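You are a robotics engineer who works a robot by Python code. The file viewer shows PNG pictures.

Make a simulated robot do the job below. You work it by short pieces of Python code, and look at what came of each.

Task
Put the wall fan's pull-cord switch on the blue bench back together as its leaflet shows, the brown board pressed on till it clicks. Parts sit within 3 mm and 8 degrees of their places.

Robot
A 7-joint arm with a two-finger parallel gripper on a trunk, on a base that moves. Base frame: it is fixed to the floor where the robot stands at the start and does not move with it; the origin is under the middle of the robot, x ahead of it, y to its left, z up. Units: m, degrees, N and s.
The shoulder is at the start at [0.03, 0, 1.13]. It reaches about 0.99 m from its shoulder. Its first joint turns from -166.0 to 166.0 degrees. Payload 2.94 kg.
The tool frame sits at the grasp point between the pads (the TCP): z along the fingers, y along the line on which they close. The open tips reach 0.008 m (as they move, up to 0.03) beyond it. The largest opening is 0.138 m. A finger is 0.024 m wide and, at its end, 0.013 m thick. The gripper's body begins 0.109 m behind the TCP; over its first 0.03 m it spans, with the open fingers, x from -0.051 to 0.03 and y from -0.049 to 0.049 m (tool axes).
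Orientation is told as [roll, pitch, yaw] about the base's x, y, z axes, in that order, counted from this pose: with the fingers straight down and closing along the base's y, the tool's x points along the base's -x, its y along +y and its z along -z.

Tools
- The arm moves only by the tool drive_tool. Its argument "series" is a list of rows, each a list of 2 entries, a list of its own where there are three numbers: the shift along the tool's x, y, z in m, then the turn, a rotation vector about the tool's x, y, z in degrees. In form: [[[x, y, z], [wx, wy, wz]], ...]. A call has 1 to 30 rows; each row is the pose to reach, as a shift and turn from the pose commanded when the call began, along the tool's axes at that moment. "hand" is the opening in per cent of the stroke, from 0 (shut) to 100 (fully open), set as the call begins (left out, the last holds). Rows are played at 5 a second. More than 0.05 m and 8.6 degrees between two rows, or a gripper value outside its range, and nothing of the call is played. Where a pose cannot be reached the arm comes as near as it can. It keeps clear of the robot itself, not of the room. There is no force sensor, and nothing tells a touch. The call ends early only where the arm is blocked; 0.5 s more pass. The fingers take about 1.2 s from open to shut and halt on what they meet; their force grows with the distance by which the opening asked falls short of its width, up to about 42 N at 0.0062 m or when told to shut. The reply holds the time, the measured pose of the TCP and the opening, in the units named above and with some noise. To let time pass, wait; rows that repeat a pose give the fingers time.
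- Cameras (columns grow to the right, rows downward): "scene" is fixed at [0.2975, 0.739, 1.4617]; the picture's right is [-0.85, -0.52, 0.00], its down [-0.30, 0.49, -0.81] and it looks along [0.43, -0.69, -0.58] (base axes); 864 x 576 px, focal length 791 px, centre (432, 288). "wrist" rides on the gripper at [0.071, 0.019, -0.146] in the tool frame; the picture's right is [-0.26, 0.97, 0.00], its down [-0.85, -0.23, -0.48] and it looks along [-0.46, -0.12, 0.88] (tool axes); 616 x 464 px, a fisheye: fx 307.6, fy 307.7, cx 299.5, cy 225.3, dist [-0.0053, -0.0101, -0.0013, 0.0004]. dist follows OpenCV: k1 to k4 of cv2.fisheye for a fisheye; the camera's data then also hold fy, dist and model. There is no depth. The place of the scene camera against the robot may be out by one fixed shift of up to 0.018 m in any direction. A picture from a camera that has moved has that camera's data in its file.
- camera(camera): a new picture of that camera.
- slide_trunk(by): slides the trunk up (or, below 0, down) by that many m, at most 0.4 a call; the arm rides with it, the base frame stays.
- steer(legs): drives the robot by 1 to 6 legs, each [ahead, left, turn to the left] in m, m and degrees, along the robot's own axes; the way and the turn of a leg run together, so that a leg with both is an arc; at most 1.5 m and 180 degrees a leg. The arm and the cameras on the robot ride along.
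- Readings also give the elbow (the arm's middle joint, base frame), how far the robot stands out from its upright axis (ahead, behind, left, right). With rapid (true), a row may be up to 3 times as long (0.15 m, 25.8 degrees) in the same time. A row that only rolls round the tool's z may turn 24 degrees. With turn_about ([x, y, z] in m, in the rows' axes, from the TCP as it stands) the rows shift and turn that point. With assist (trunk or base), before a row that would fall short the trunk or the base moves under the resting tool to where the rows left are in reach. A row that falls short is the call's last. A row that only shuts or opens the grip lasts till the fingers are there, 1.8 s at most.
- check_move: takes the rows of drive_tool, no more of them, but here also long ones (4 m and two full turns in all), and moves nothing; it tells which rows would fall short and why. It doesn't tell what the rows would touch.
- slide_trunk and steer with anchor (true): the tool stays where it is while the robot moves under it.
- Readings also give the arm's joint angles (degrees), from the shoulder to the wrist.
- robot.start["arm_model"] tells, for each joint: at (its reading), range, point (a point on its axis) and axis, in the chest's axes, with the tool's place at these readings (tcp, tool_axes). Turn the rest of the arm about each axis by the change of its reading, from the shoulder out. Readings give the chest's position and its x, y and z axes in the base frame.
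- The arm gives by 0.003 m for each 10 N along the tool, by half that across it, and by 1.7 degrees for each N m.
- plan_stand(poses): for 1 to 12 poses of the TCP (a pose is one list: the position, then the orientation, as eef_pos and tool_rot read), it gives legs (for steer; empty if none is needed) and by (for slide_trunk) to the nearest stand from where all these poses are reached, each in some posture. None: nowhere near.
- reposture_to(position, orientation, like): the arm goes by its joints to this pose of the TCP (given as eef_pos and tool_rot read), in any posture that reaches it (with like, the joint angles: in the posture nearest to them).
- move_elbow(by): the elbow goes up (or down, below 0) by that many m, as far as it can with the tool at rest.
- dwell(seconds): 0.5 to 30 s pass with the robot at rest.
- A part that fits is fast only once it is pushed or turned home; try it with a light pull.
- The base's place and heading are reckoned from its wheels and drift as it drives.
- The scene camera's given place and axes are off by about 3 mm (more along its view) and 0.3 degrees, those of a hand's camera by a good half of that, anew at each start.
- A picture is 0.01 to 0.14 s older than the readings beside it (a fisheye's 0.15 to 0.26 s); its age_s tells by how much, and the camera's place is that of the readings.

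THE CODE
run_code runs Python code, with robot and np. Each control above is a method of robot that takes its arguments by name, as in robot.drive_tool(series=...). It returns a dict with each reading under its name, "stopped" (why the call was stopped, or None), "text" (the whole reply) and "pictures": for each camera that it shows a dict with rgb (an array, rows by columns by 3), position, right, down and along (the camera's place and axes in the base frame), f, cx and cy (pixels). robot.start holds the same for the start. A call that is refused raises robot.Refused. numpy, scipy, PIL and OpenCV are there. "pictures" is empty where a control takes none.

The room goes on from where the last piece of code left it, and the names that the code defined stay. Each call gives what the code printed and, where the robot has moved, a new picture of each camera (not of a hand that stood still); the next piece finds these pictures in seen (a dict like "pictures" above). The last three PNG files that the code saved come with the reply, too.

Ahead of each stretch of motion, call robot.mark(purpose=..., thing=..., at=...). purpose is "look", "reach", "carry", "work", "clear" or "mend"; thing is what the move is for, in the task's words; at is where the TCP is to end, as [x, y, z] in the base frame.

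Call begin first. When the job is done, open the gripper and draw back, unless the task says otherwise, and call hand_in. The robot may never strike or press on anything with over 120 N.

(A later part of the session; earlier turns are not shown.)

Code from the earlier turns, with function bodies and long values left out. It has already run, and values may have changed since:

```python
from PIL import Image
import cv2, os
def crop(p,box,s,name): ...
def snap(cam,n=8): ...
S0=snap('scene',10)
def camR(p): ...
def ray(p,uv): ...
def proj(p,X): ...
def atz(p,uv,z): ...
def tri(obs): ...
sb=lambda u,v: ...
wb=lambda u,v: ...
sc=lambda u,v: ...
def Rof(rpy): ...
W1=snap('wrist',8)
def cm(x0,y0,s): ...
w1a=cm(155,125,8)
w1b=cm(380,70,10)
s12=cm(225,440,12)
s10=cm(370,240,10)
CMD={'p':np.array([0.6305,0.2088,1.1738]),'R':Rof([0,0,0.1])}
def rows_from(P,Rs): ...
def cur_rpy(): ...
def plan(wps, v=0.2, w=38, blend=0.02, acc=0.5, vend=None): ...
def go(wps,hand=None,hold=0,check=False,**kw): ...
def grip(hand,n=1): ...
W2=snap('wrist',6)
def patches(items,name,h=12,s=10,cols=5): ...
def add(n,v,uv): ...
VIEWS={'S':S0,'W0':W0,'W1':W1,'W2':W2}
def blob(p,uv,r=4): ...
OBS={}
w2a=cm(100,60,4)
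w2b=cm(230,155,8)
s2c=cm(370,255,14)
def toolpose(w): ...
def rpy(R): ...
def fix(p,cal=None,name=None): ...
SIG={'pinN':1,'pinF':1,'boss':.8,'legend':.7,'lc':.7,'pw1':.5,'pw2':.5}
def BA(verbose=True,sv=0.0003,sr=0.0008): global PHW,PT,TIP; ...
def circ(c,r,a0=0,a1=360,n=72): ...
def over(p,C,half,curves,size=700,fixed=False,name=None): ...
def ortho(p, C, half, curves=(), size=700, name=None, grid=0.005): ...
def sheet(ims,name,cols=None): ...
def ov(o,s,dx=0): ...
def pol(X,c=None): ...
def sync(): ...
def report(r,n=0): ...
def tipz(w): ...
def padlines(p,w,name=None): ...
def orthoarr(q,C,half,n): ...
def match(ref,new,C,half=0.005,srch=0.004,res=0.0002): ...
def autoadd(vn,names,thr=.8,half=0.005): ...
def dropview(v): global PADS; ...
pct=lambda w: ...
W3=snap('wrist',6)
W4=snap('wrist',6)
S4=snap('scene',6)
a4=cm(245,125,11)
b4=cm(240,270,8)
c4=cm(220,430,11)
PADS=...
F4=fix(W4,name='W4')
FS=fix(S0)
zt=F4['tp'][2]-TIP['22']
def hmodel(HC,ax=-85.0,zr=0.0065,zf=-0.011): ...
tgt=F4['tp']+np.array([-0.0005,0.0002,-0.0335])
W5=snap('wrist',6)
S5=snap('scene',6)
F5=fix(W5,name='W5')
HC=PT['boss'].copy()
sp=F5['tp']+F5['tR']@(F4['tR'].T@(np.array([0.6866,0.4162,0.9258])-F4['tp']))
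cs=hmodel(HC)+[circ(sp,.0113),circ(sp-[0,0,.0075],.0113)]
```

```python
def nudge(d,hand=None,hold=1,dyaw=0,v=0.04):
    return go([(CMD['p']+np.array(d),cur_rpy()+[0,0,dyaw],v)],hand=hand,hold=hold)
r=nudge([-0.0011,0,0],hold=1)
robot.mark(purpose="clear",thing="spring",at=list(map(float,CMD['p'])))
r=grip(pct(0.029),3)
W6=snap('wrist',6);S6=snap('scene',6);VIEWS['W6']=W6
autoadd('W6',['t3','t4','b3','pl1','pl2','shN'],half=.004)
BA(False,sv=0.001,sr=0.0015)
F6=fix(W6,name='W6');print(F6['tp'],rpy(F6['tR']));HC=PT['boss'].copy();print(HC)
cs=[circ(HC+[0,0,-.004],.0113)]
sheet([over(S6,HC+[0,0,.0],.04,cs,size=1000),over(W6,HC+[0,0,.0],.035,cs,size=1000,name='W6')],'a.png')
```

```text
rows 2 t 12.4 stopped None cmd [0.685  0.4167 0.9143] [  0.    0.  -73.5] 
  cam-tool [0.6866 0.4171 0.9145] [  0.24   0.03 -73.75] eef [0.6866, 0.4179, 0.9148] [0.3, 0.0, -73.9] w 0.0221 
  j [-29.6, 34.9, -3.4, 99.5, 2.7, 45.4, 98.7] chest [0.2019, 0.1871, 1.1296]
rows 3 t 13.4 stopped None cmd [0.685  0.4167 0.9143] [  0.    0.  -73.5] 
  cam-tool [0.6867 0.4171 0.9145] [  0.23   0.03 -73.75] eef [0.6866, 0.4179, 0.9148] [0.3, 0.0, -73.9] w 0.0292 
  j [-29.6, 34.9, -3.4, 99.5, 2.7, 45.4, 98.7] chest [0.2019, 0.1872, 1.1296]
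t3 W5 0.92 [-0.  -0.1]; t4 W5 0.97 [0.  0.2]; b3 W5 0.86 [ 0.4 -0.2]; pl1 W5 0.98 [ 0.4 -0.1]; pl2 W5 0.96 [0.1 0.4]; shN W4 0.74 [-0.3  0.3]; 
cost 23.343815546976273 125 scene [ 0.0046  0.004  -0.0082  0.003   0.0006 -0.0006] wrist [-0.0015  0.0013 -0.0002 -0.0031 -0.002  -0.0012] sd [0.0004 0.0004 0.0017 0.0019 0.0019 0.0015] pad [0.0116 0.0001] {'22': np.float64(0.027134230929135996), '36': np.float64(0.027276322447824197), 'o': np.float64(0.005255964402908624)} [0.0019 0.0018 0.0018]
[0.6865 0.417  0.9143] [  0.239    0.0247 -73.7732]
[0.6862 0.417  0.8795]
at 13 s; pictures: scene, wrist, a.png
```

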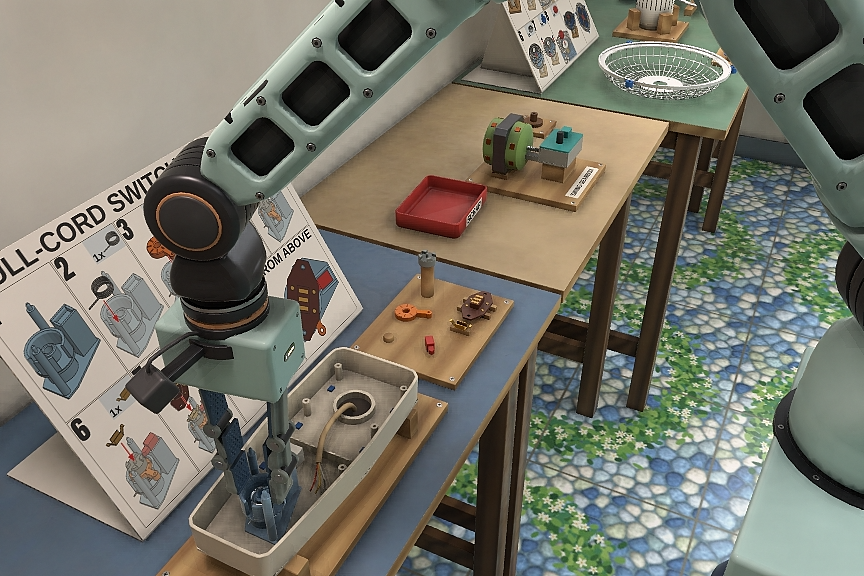

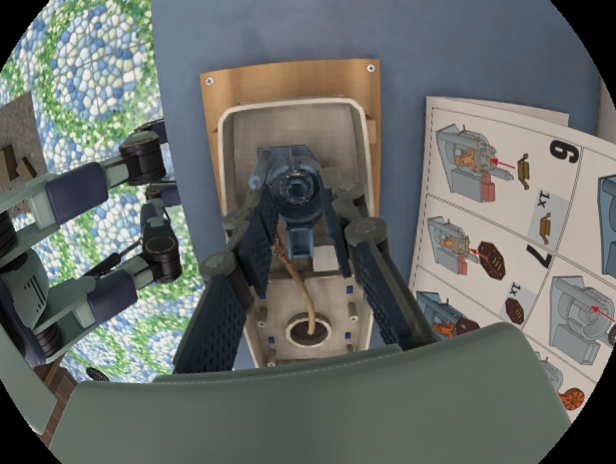

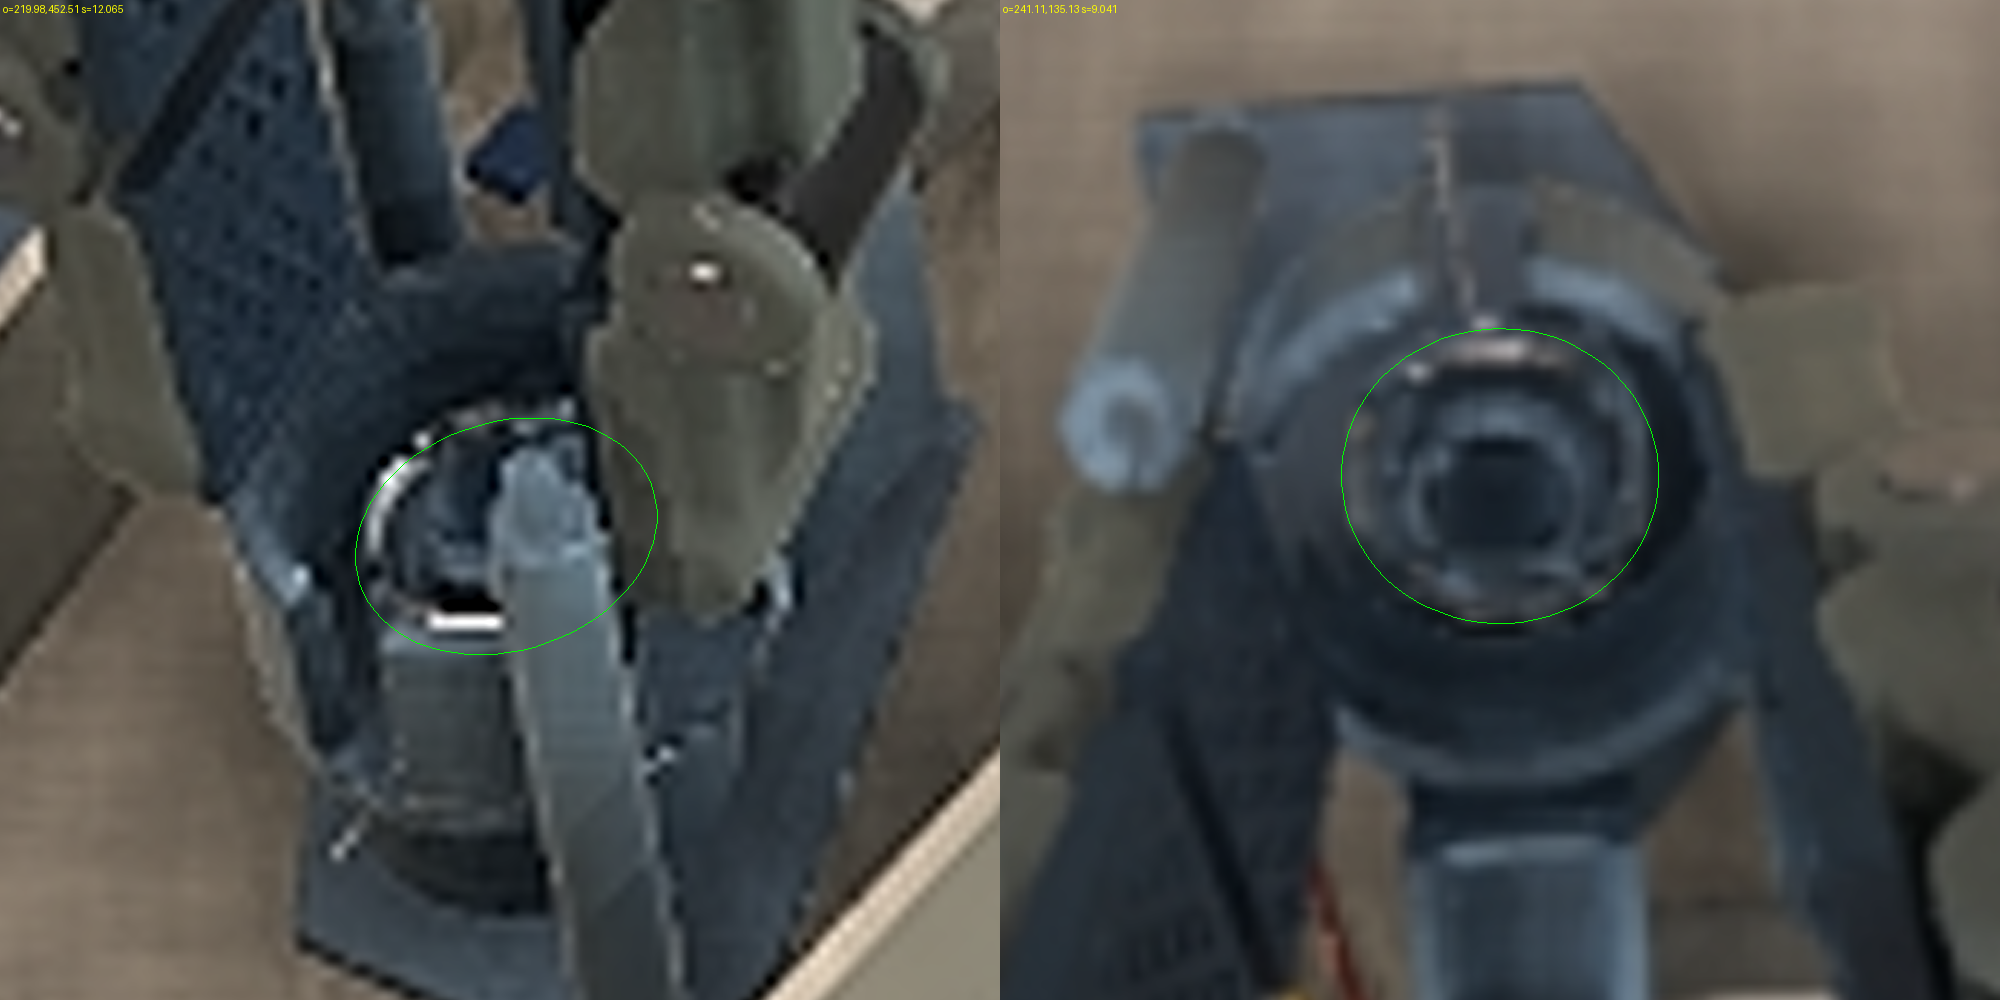

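```python
FS=fix(S0)
mw=ov((241.11,135.13),9.041,1000);ms=ov((219.98,452.51),12.065)
X,e=tri([(F6,mw(1437,108)),(FS,ms(337,857))]);print(pol(X),e)
Y=atz(F6,mw(1470,310),X[2]);print(pol(Y),pol(X,Y))
print('axis from tower',pol((PT['twBL']+PT['twBR'])/2),'pins',pol(PT['pinN']),pol(PT['shN']),pol(PT['pinF']),pol(PT['t4'],PT['t3']),pol(PT['t1'],PT['t3']))
F3=fix(W3,name='W3');F2=fix(W2,name='W2');F1=fix(W1,name='W1')
print(tri([(FS,s10(362,703)),(F1,w1a(633,717))]),PT['eye'])
zl=PT['eye'][2]
sheet([ortho(S6,[0.757,0.043,zl],.03,size=800),ortho(W3,[0.757,0.043,zl],.03,size=800,name='W3')],'b.png')
crop(S6,(385,295,440,330),24,'c.png')
```

```text
r=25.9 a=100.7 X=[0.6814 0.4424 0.8684] [array([ 0. , -0.1]), array([ 0.1, -0. ])]
r=10.6 a=102.7 X=[0.6839 0.4273 0.8684] r=15.3 a=99.3 X=[0.6814 0.4424 0.8684]
axis from tower r=41.7 a=-85.5 X=[0.6895 0.3754 0.8931] pins r=27.1 a=146.6 X=[0.6637 0.4319 0.9133] r=26.9 a=145.0 X=[0.6642 0.4324 0.9071] r=26.5 a=-35.9 X=[0.7077 0.4014 0.9135] r=126.7 a=5.0 X=[0.7421 0.4968 0.8162] r=313.2 a=-84.9 X=[0.6435 0.1737 0.8136]
(array([0.7694, 0.0495, 0.8201]), [array([0.4, 0.1]), array([0.2, 0.2])]) [0.7431 0.0361 0.8193]
at 13 s; pictures: b.png, c.png
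```

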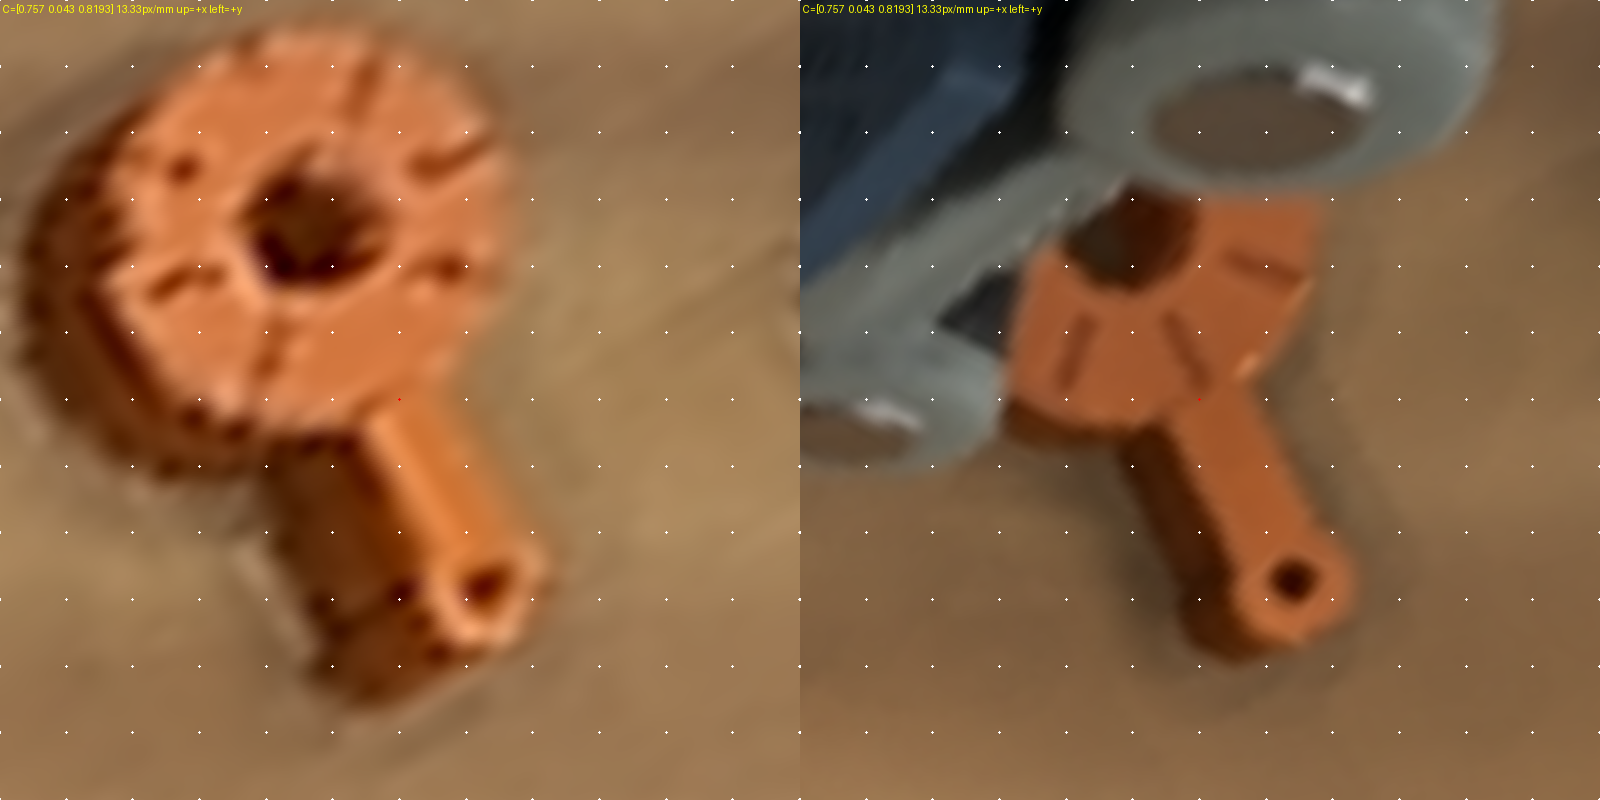

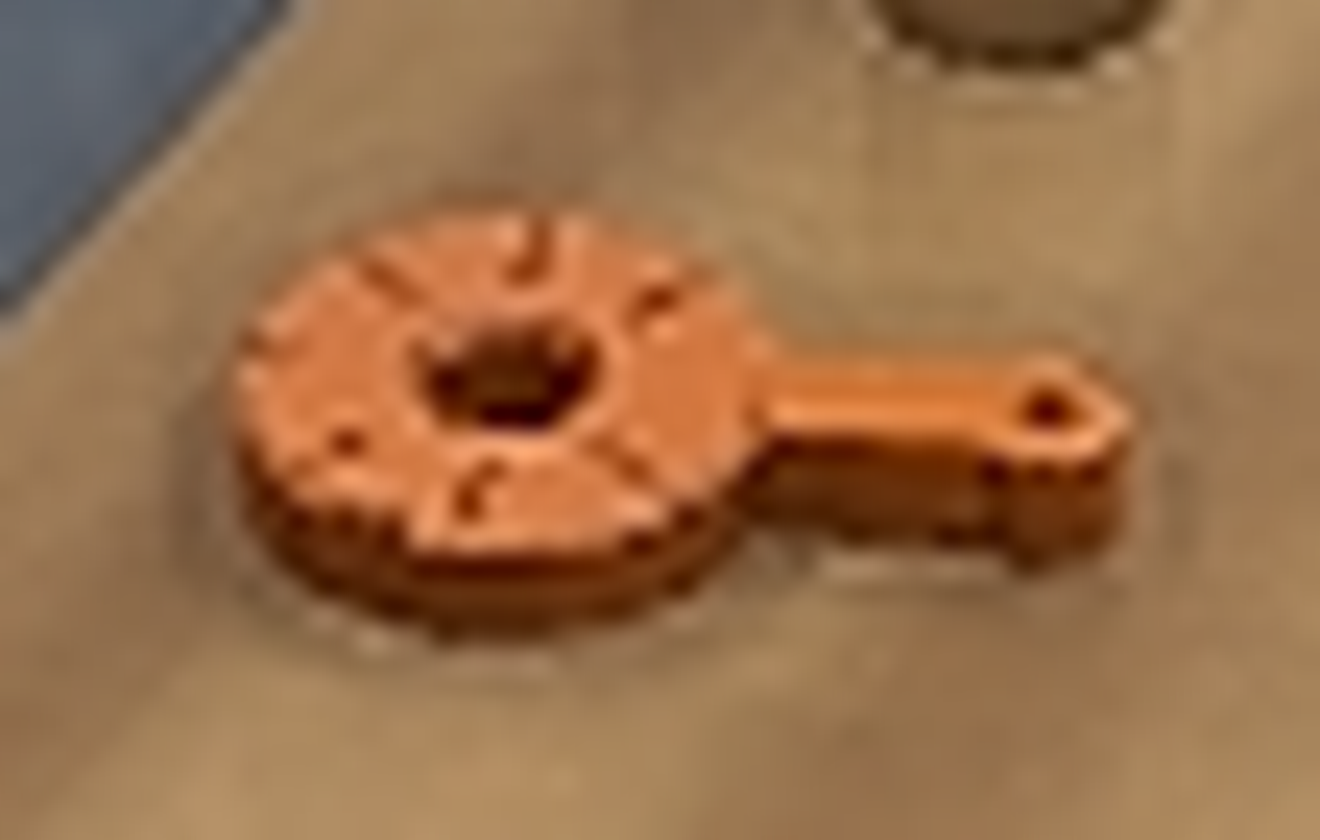

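```python
for a,b in [(s2c(327,507),w2b(990,238)),(s2c(782,170),w2a(519,627))]:
    X,e=tri([(FS,a),(F2,b)]);print(F2['tR'].T@(X-F2['tp']),e)
zf=0.8684
def seg(c,a,r0,r1): return np.array([c+r*np.array([np.cos(np.radians(a)),np.sin(np.radians(a)),0]) for r in(r0,r1)])
C=np.array([HC[0],HC[1],zf])
def bright(im,g=0.65): return Image.fromarray((255*(np.asarray(im)/255.)**g).astype(np.uint8))
sheet([bright(ortho(W6,C+[0,0.012,0],.022,[seg(C,95,.027,.034),seg(C,103,.027,.034),circ(C,.019)],size=800,name='W6',grid=0)),bright(ortho(W6,C+[0,0,.0075],.022,[circ(C,.0113)],size=800,name='W6',grid=0))],'a.png')
sheet([bright(ortho(W6,HC+[0,0,.0065],.025,[circ(C,.0195),circ(C,.0155)],size=800,name='W6',grid=0)),bright(over(S0,HC,.03,[circ(HC+[0,0,.0065],.0195),circ(HC+[0,0,.003],.0158),circ(HC+[0,0,-.0115],.0158)],size=800))],'b.png')
```

```text
[ 0.0133  0.0317 -0.0101] [array([0.2, 0.1]), array([0.3, 0.4])]
[ 0.0131 -0.0317 -0.0098] [array([-0., -0.]), array([-0., -0.])]
at 13 s; pictures: a.png, b.png
```

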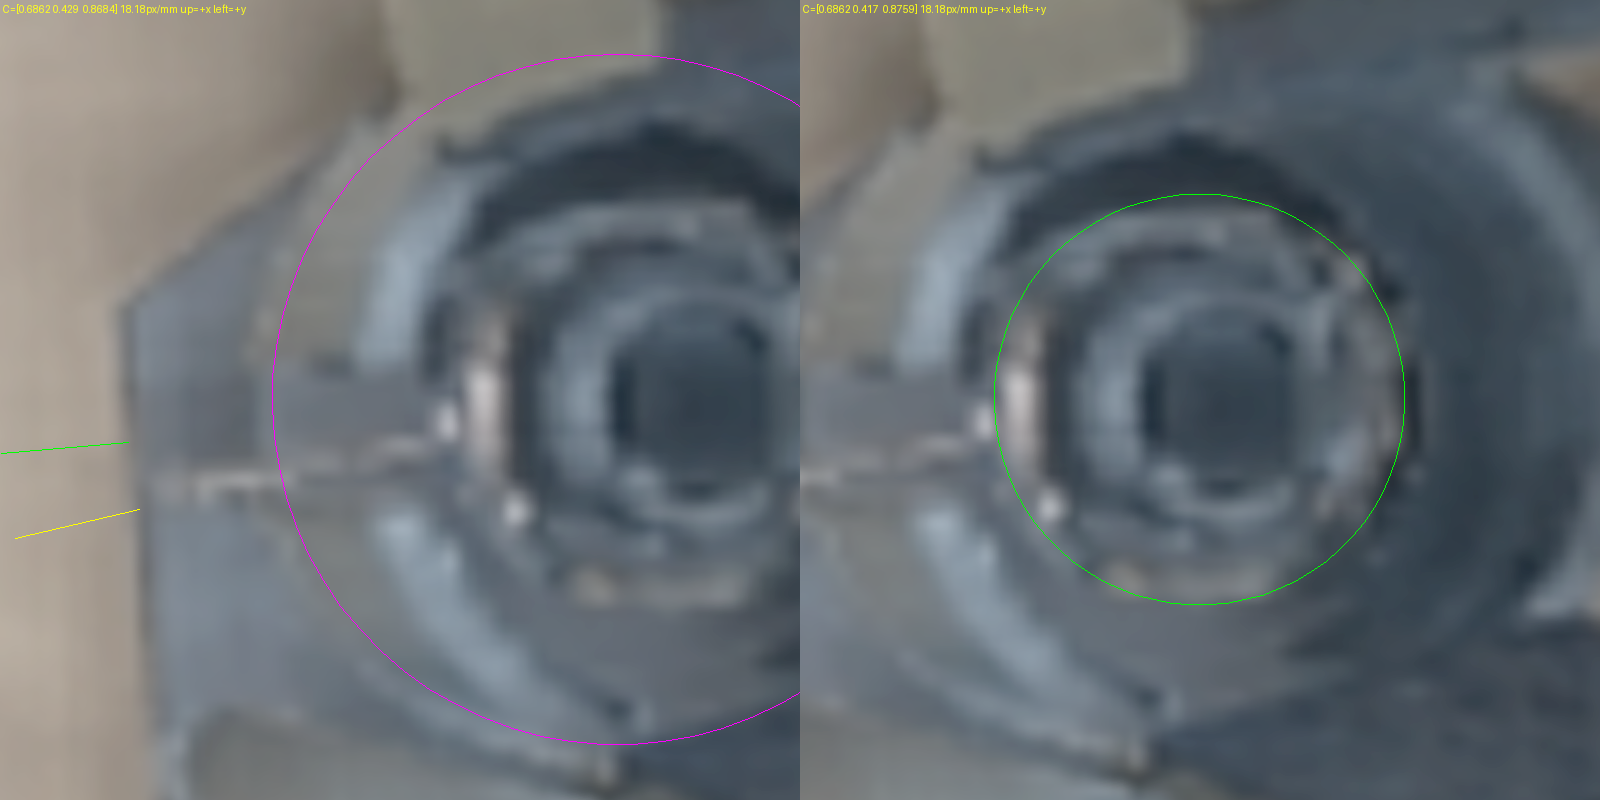

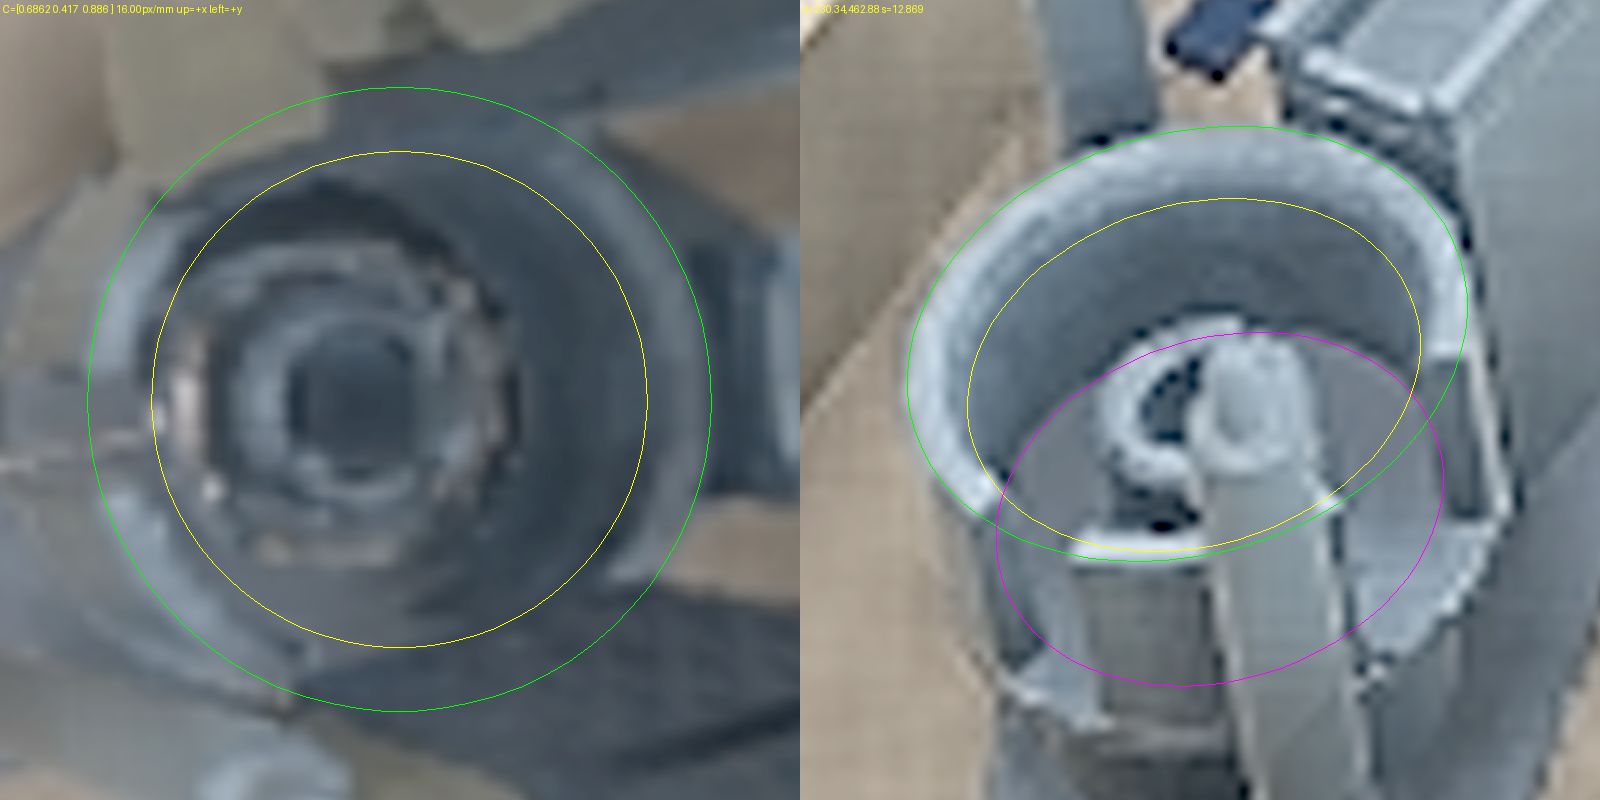

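```python
CMD['p']=F6['tp'].copy()
dirv=lambda a:np.array([np.cos(np.radians(a)),np.sin(np.radians(a)),0])
robot.mark(purpose="reach",thing="orange lever",at=[0.7600,0.0484,0.868])
r=go([([0.6865,0.417,0.965],-73.5,0.15),([0.75,0.12,0.95],-66),([0.7600,0.0484,0.91],-64.7),([0.7600,0.0484,0.868],-64.7,0.1)],blend=0.025,hand=pct(0.061),hold=2)
W7=snap('wrist',6);S7=snap('scene',6);VIEWS['W7']=W7
autoadd('W7',['s1','s2','s3','s4','t1','t2','eye','bh1','bh2','pw1','pw2','lc'],half=.004)
BA(False,sv=0.001,sr=0.0015)
F7=fix(W7,name='W7');print(F7['tp'],rpy(F7['tR']),PT['eye'])
sheet([ortho(S7,[0.757,0.043,zl],.03,size=800),ortho(W7,[0.757,0.043,zl],.03,size=800,name='W7')],'a.png')
crop(W7,(230,110,400,310),6,'b.png')
```

```text
rows 17 t 16.9 stopped None cmd [0.76   0.0484 0.868 ] [  0.    0.  -64.7] 
  cam-tool [0.7605 0.0496 0.8688] [  0.11   0.14 -64.63] eef [0.7595, 0.0499, 0.8687] [0.1, 0.0, -64.7] w 0.0613 
  j [11.5, 44.0, -4.5, 91.4, 4.7, 44.8, 46.6] chest [0.2019, 0.1872, 1.129]
s1 W3 0.34 [-2.4 -0.5]; s2 W3 0.91 [2.1 0.2]; s3 W1 0.42 [ 1.  -0.1]; s4 W3 0.71 [1.4 0.5]; eye W3 0.94 [1.7 0.3]; bh1 W3 0.97 [1.8 0.5]; bh2 W3 0.0 None; pw1 W3 0.83 [3.4 0.1]; pw2 W3 0.9 [ 1.9 -0.1]; lc W3 0.96 [2.5 0.5]; 
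cost 30.505438897464828 137 scene [ 0.0041  0.0037 -0.0081  0.0032  0.0003  0.0002] wrist [-0.0014  0.0012 -0.0002 -0.0034 -0.0023 -0.0019] sd [0.0004 0.0004 0.0017 0.0018 0.0018 0.0015] pad [0.0116 0.0001] {'22': np.float64(0.027096482186415496), '36': np.float64(0.027231659913832883), 'o': np.float64(0.005228610836969176)} [0.0019 0.0018 0.0018]
[0.759  0.0495 0.869 ] [  0.1014   0.1375 -64.6227] [0.7434 0.0362 0.8196]
at 17 s; pictures: scene, wrist, a.png, b.png
```

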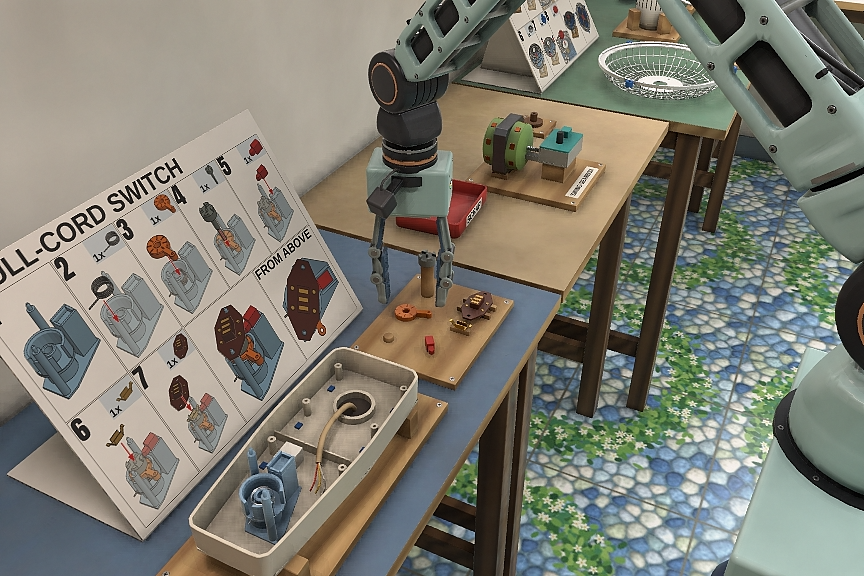

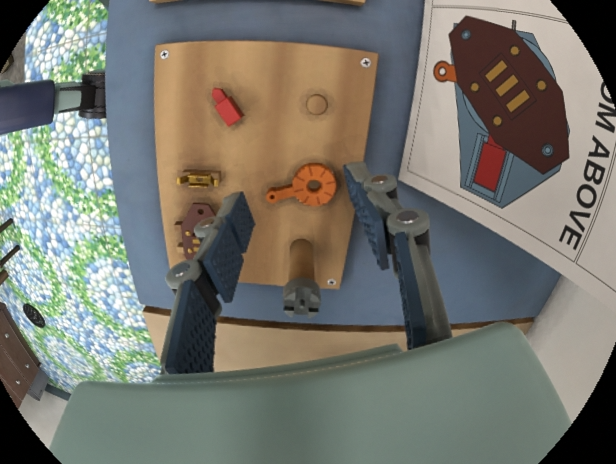

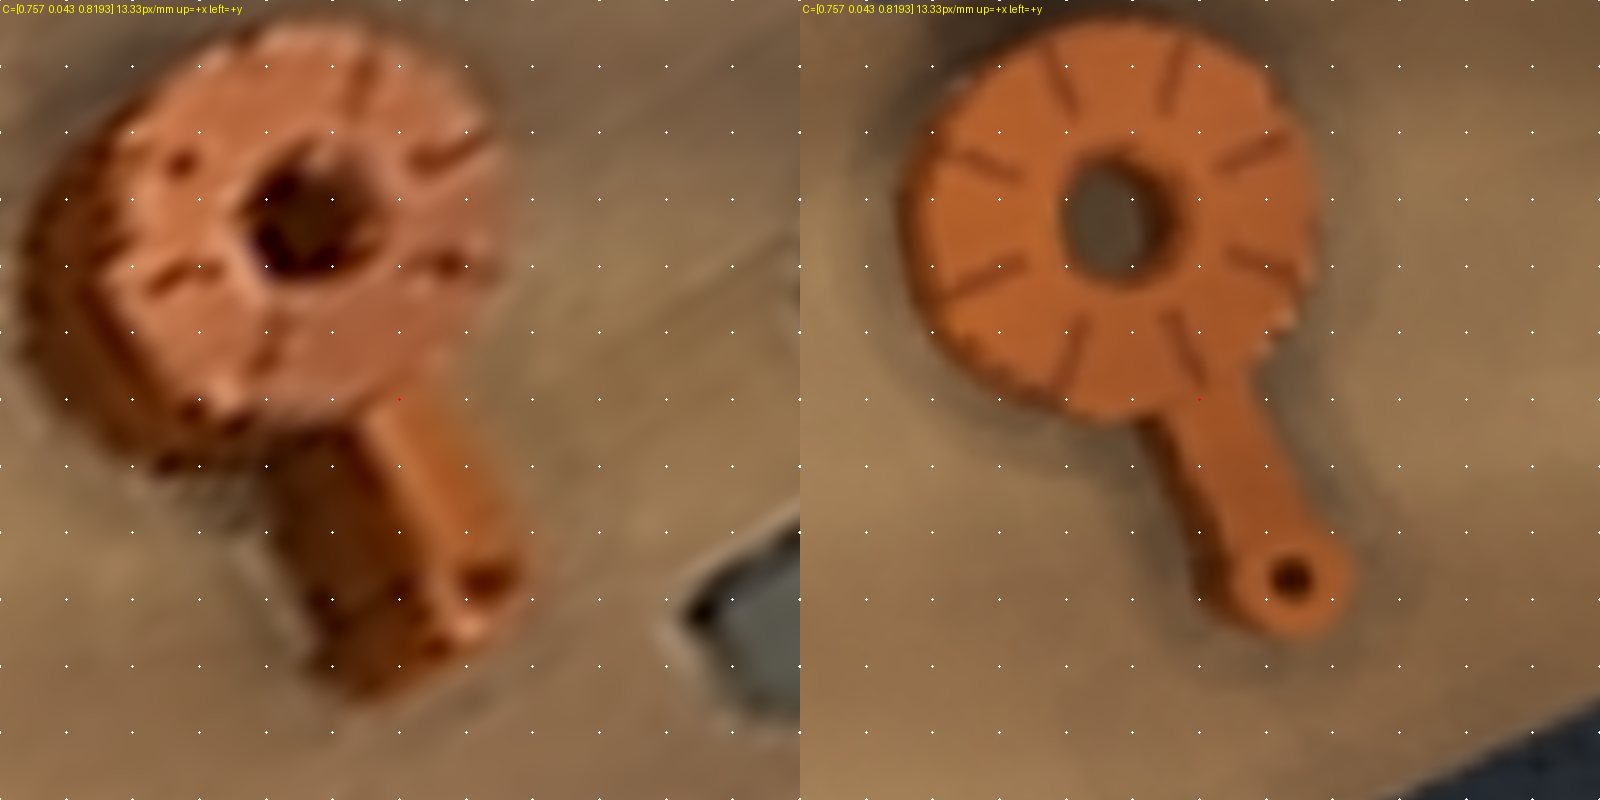

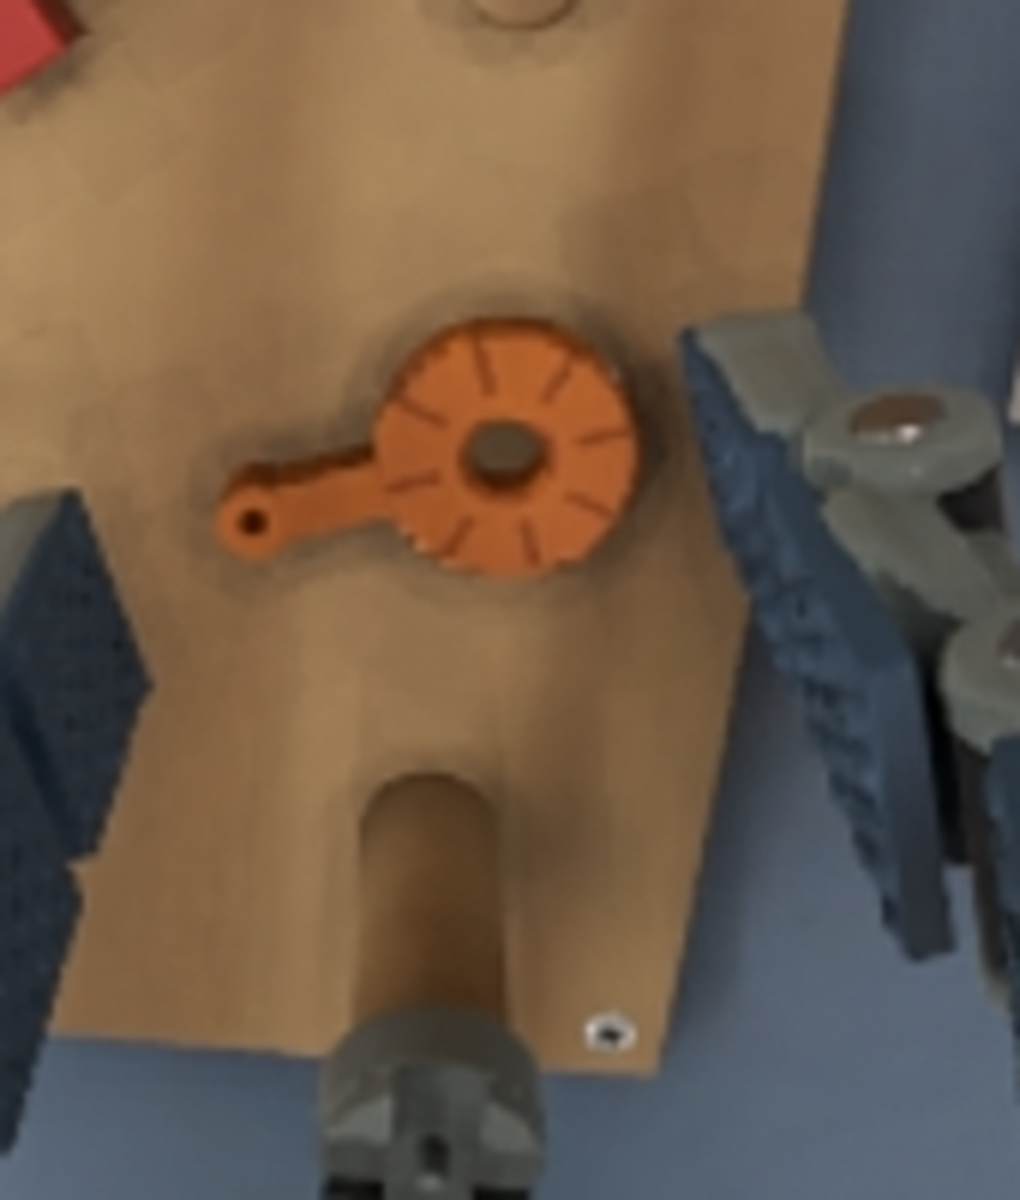

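```python
CMD['p']=F7['tp'].copy()
robot.mark(purpose="reach",thing="orange lever",at=[0.7601,0.0484,0.8414])
r=go([([0.7601,0.0484,0.8414],-64.4,0.06)],hold=2)
W8=snap('wrist',6);S8=snap('scene',6);VIEWS['W8']=W8
autoadd('W8',['s1','s2','s3','s4','eye','bh1','bh2','pw1','pw2','lc'],half=.004)
BA(False,sv=0.001,sr=0.0015)
F8=fix(W8,name='W8');print(F8['tp'],rpy(F8['tR']),PT['eye'],PT['s2'])
LV=np.array([0.77065,0.0490,0.8178])
cs=padlines(W8,.0613,'W8')+[circ(LV,.015)]
sheet([over(S8,LV-[.01,0,0],.05,cs,size=900),over(W8,LV-[.01,0,0],.05,cs,size=900,name='W8')],'a.png')
# leaflet plane
FS=fix(S0);F7=fix(W7,name='W7')
def planehit(p,uv,P0,n):
    d=ray(p,uv); return p['position']+d*((P0-p['position'])@n)/(d@n)
e1=dirv(-85); P0=PT['lc']
tr=ray(FS,(247,108.5)); t=((P0-FS['position'])@e1)/(tr@e1); TR=FS['position']+t*tr; e2=(TR-P0)/np.linalg.norm(TR-P0);print(TR,e2)
def leaf(p,u0,u1,v0,v1,res=0.00015,name=None):
    q=fix(p,name=name);U,V=np.meshgrid(np.arange(u0,u1,res),np.arange(v1,v0,-res));X=P0+U[...,None]*e1+V[...,None]*e2
    uv=proj(q,X).astype(np.float32);return Image.fromarray(cv2.remap(p['rgb'],uv[...,0],uv[...,1],cv2.INTER_CUBIC))
leaf(W7,-0.15,0,0,0.14,name='W7').save('b.png')
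```

```text
rows 5 t 18.1 stopped None cmd [0.7601 0.0484 0.8414] [  0.    0.  -64.4] 
  cam-tool [0.7606 0.0486 0.8411] [  0.04   0.17 -64.56] eef [0.7607, 0.0504, 0.8397] [0.1, 0.1, -64.7] w 0.0613 
  j [11.6, 47.1, -4.4, 91.3, 5.0, 41.9, 46.4] chest [0.202, 0.1871, 1.129]
s1 W3 0.91 [ 0.1 -2. ]; s2 W3 0.93 [-0.1 -1.6]; s3 W1 0.36 [-1.1 -1.8]; s4 W3 0.75 [ 0.1 -1.7]; eye W3 0.94 [ 0.4 -1.7]; bh1 W3 0.97 [ 0.2 -1.6]; bh2 W3 0.27 [ 1.5 -3.2]; pw1 W3 0.82 [ 1.6 -1.1]; pw2 W3 0.92 [ 0.1 -2. ]; lc W7 0.96 [ 0.6 -1.8]; 
cost 37.02423422905092 151 scene [ 0.0039  0.0039 -0.0078  0.0031  0.0005  0.0003] wrist [-0.0014  0.0012 -0.0001 -0.0033 -0.0023 -0.0018] sd [0.0004 0.0004 0.0017 0.0018 0.0017 0.0014] pad [0.0116 0.0001] {'22': np.float64(0.02724093808701169), '36': np.float64(0.027368836584478903), 'o': np.float64(0.005298450115128084)} [0.0018 0.0018 0.0018]
[0.7603 0.0497 0.8406] [  0.0559   0.1695 -64.5938] [0.7435 0.0358 0.8193] [0.6548 0.1252 0.8114]
[0.9826 0.0747 1.0648] [0.5005 0.0438 0.8647]
at 18 s; pictures: scene, wrist, a.png, b.png
```

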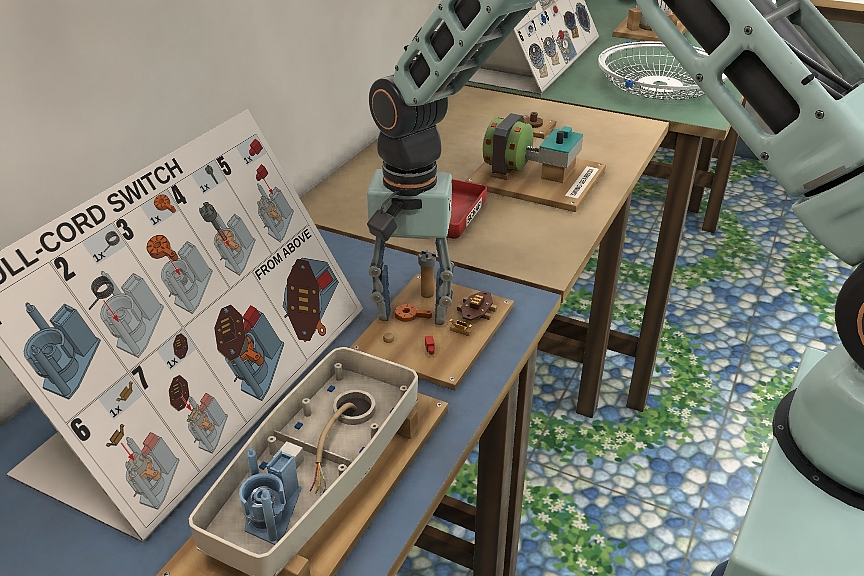

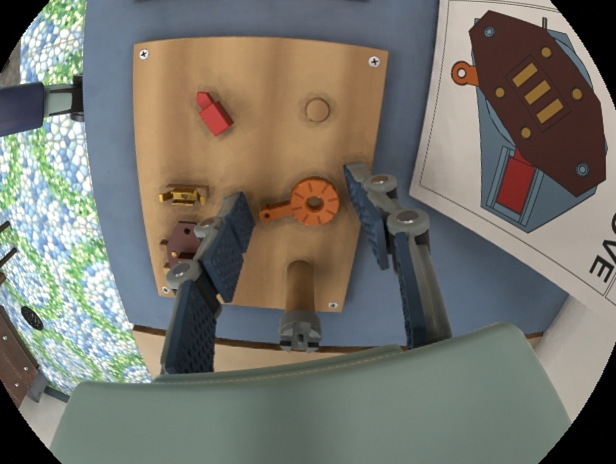

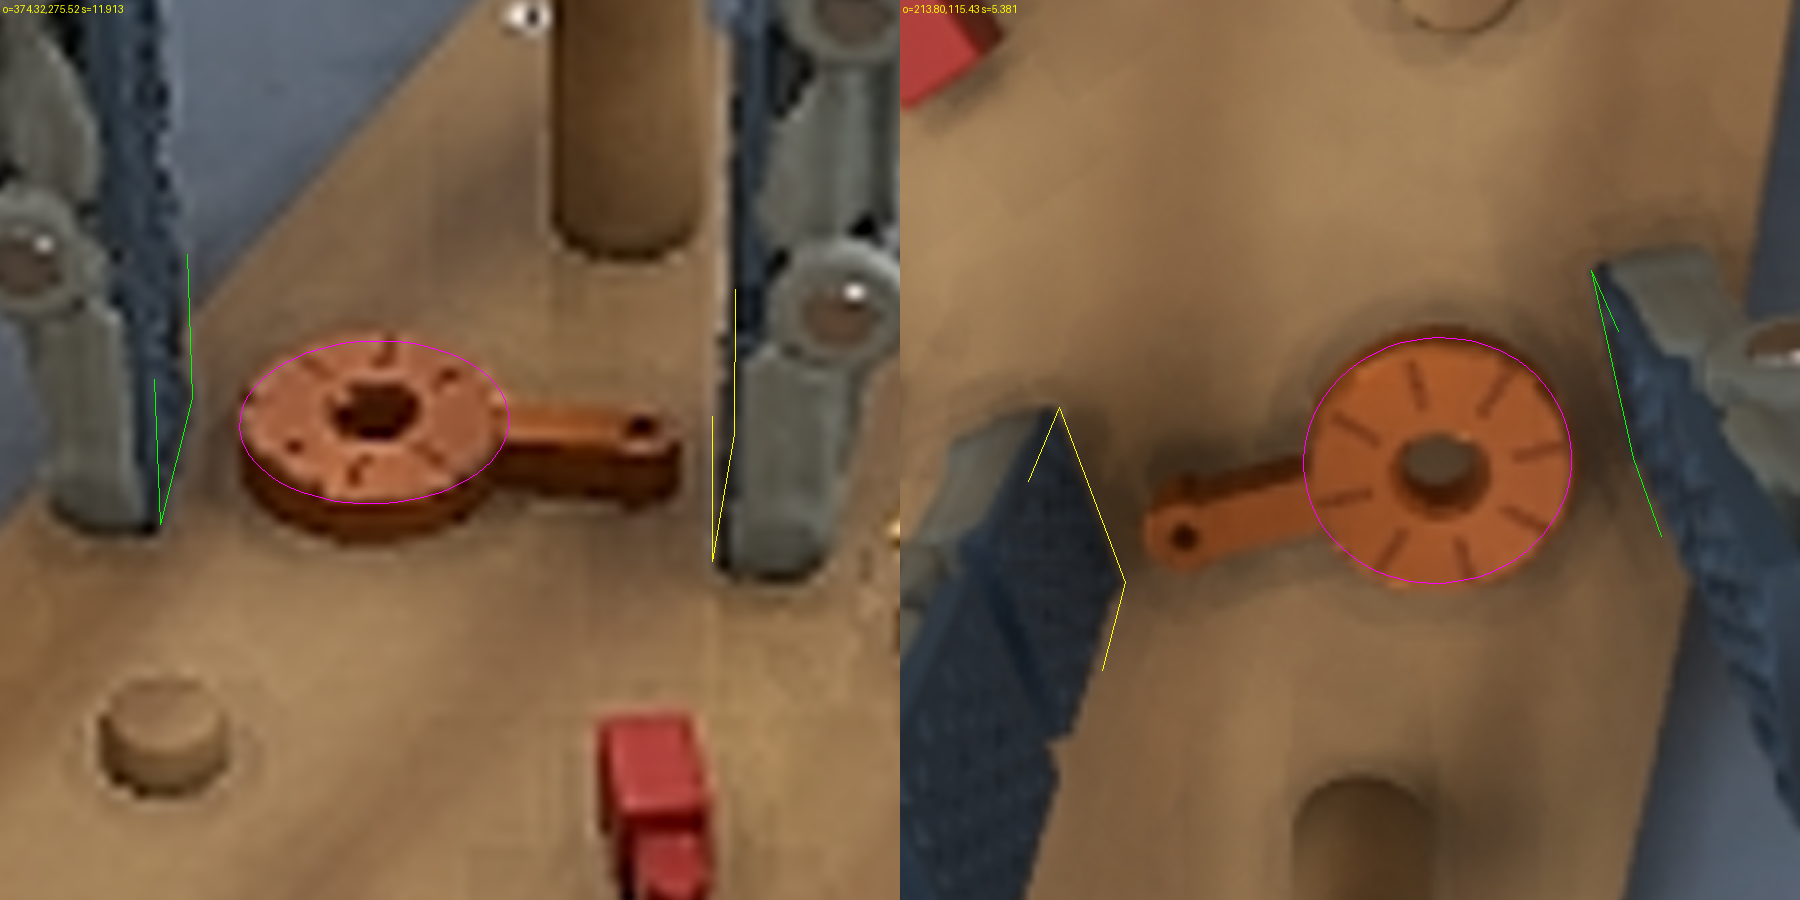

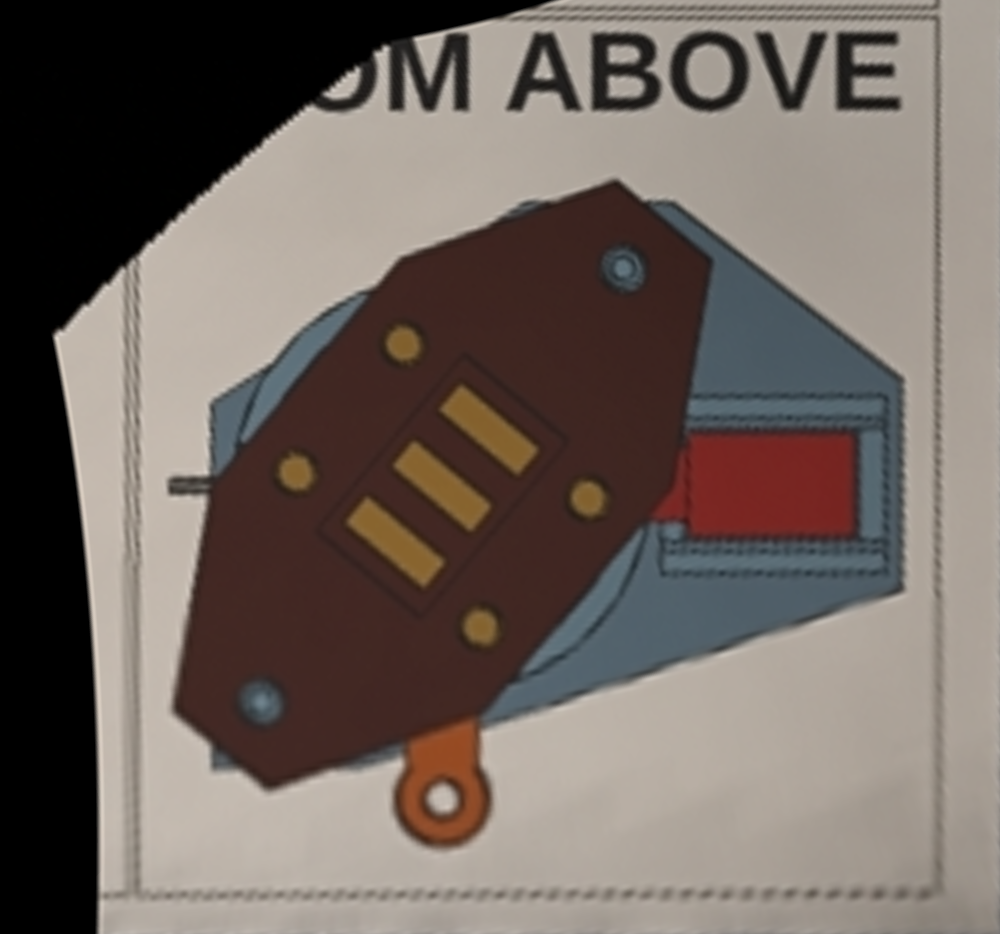

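```python
r=nudge([-0.0006,-0.0004,0.0006],hand=pct(0.0455),hold=4)
W9=snap('wrist',6);S9=snap('scene',6);VIEWS['W9']=W9
autoadd('W9',['s1','s2','s4','bh1','pw2','lc'],half=.004)
BA(False,sv=0.001,sr=0.0015)
F9=fix(W9,name='W9');print(F9['tp'],rpy(F9['tR']))
cs=padlines(W9,r['gripper_width'],'W9')+[circ(LV,.015)]
sheet([over(S9,LV-[.01,0,0],.04,cs,size=800),ortho(W9,[0.757,0.043,zl],.03,size=800,name='W9')],'a.png')
```

```text
rows 5 t 19.7 stopped None cmd [0.7595 0.048  0.842 ] [  0.    0.  -64.4] 
  cam-tool [0.7589 0.0486 0.8404] [ -0.02   0.16 -64.68] eef [0.759, 0.0493, 0.8406] [0.1, 0.1, -64.7] w 0.0491 
  j [11.6, 47.0, -4.4, 91.4, 5.0, 41.8, 46.4] chest [0.2019, 0.1872, 1.129]
s1 W8 0.95 [-0.8 -0.9]; s2 W3 0.93 [-0.7 -0.5]; s4 W3 0.76 [-0.9 -0.7]; bh1 W8 0.99 [-0.5 -0.8]; pw2 W8 0.99 [-0.5 -0.6]; lc W8 0.99 [-0.5 -0.7]; 
cost 37.67706791997123 161 scene [ 0.004   0.0041 -0.0077  0.003   0.0006  0.0001] wrist [-0.0014  0.0013 -0.0001 -0.0032 -0.0021 -0.0016] sd [0.0004 0.0004 0.0017 0.0018 0.0016 0.0014] pad [0.0116 0.0001] {'22': np.float64(0.027296445126521084), '36': np.float64(0.027418567561528488), 'o': np.float64(0.005328199420746109)} [0.0018 0.0018 0.0018]
[0.7593 0.0491 0.8401] [ -0.0158   0.1628 -64.6707]
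at 20 s; pictures: scene, wrist, a.png
```

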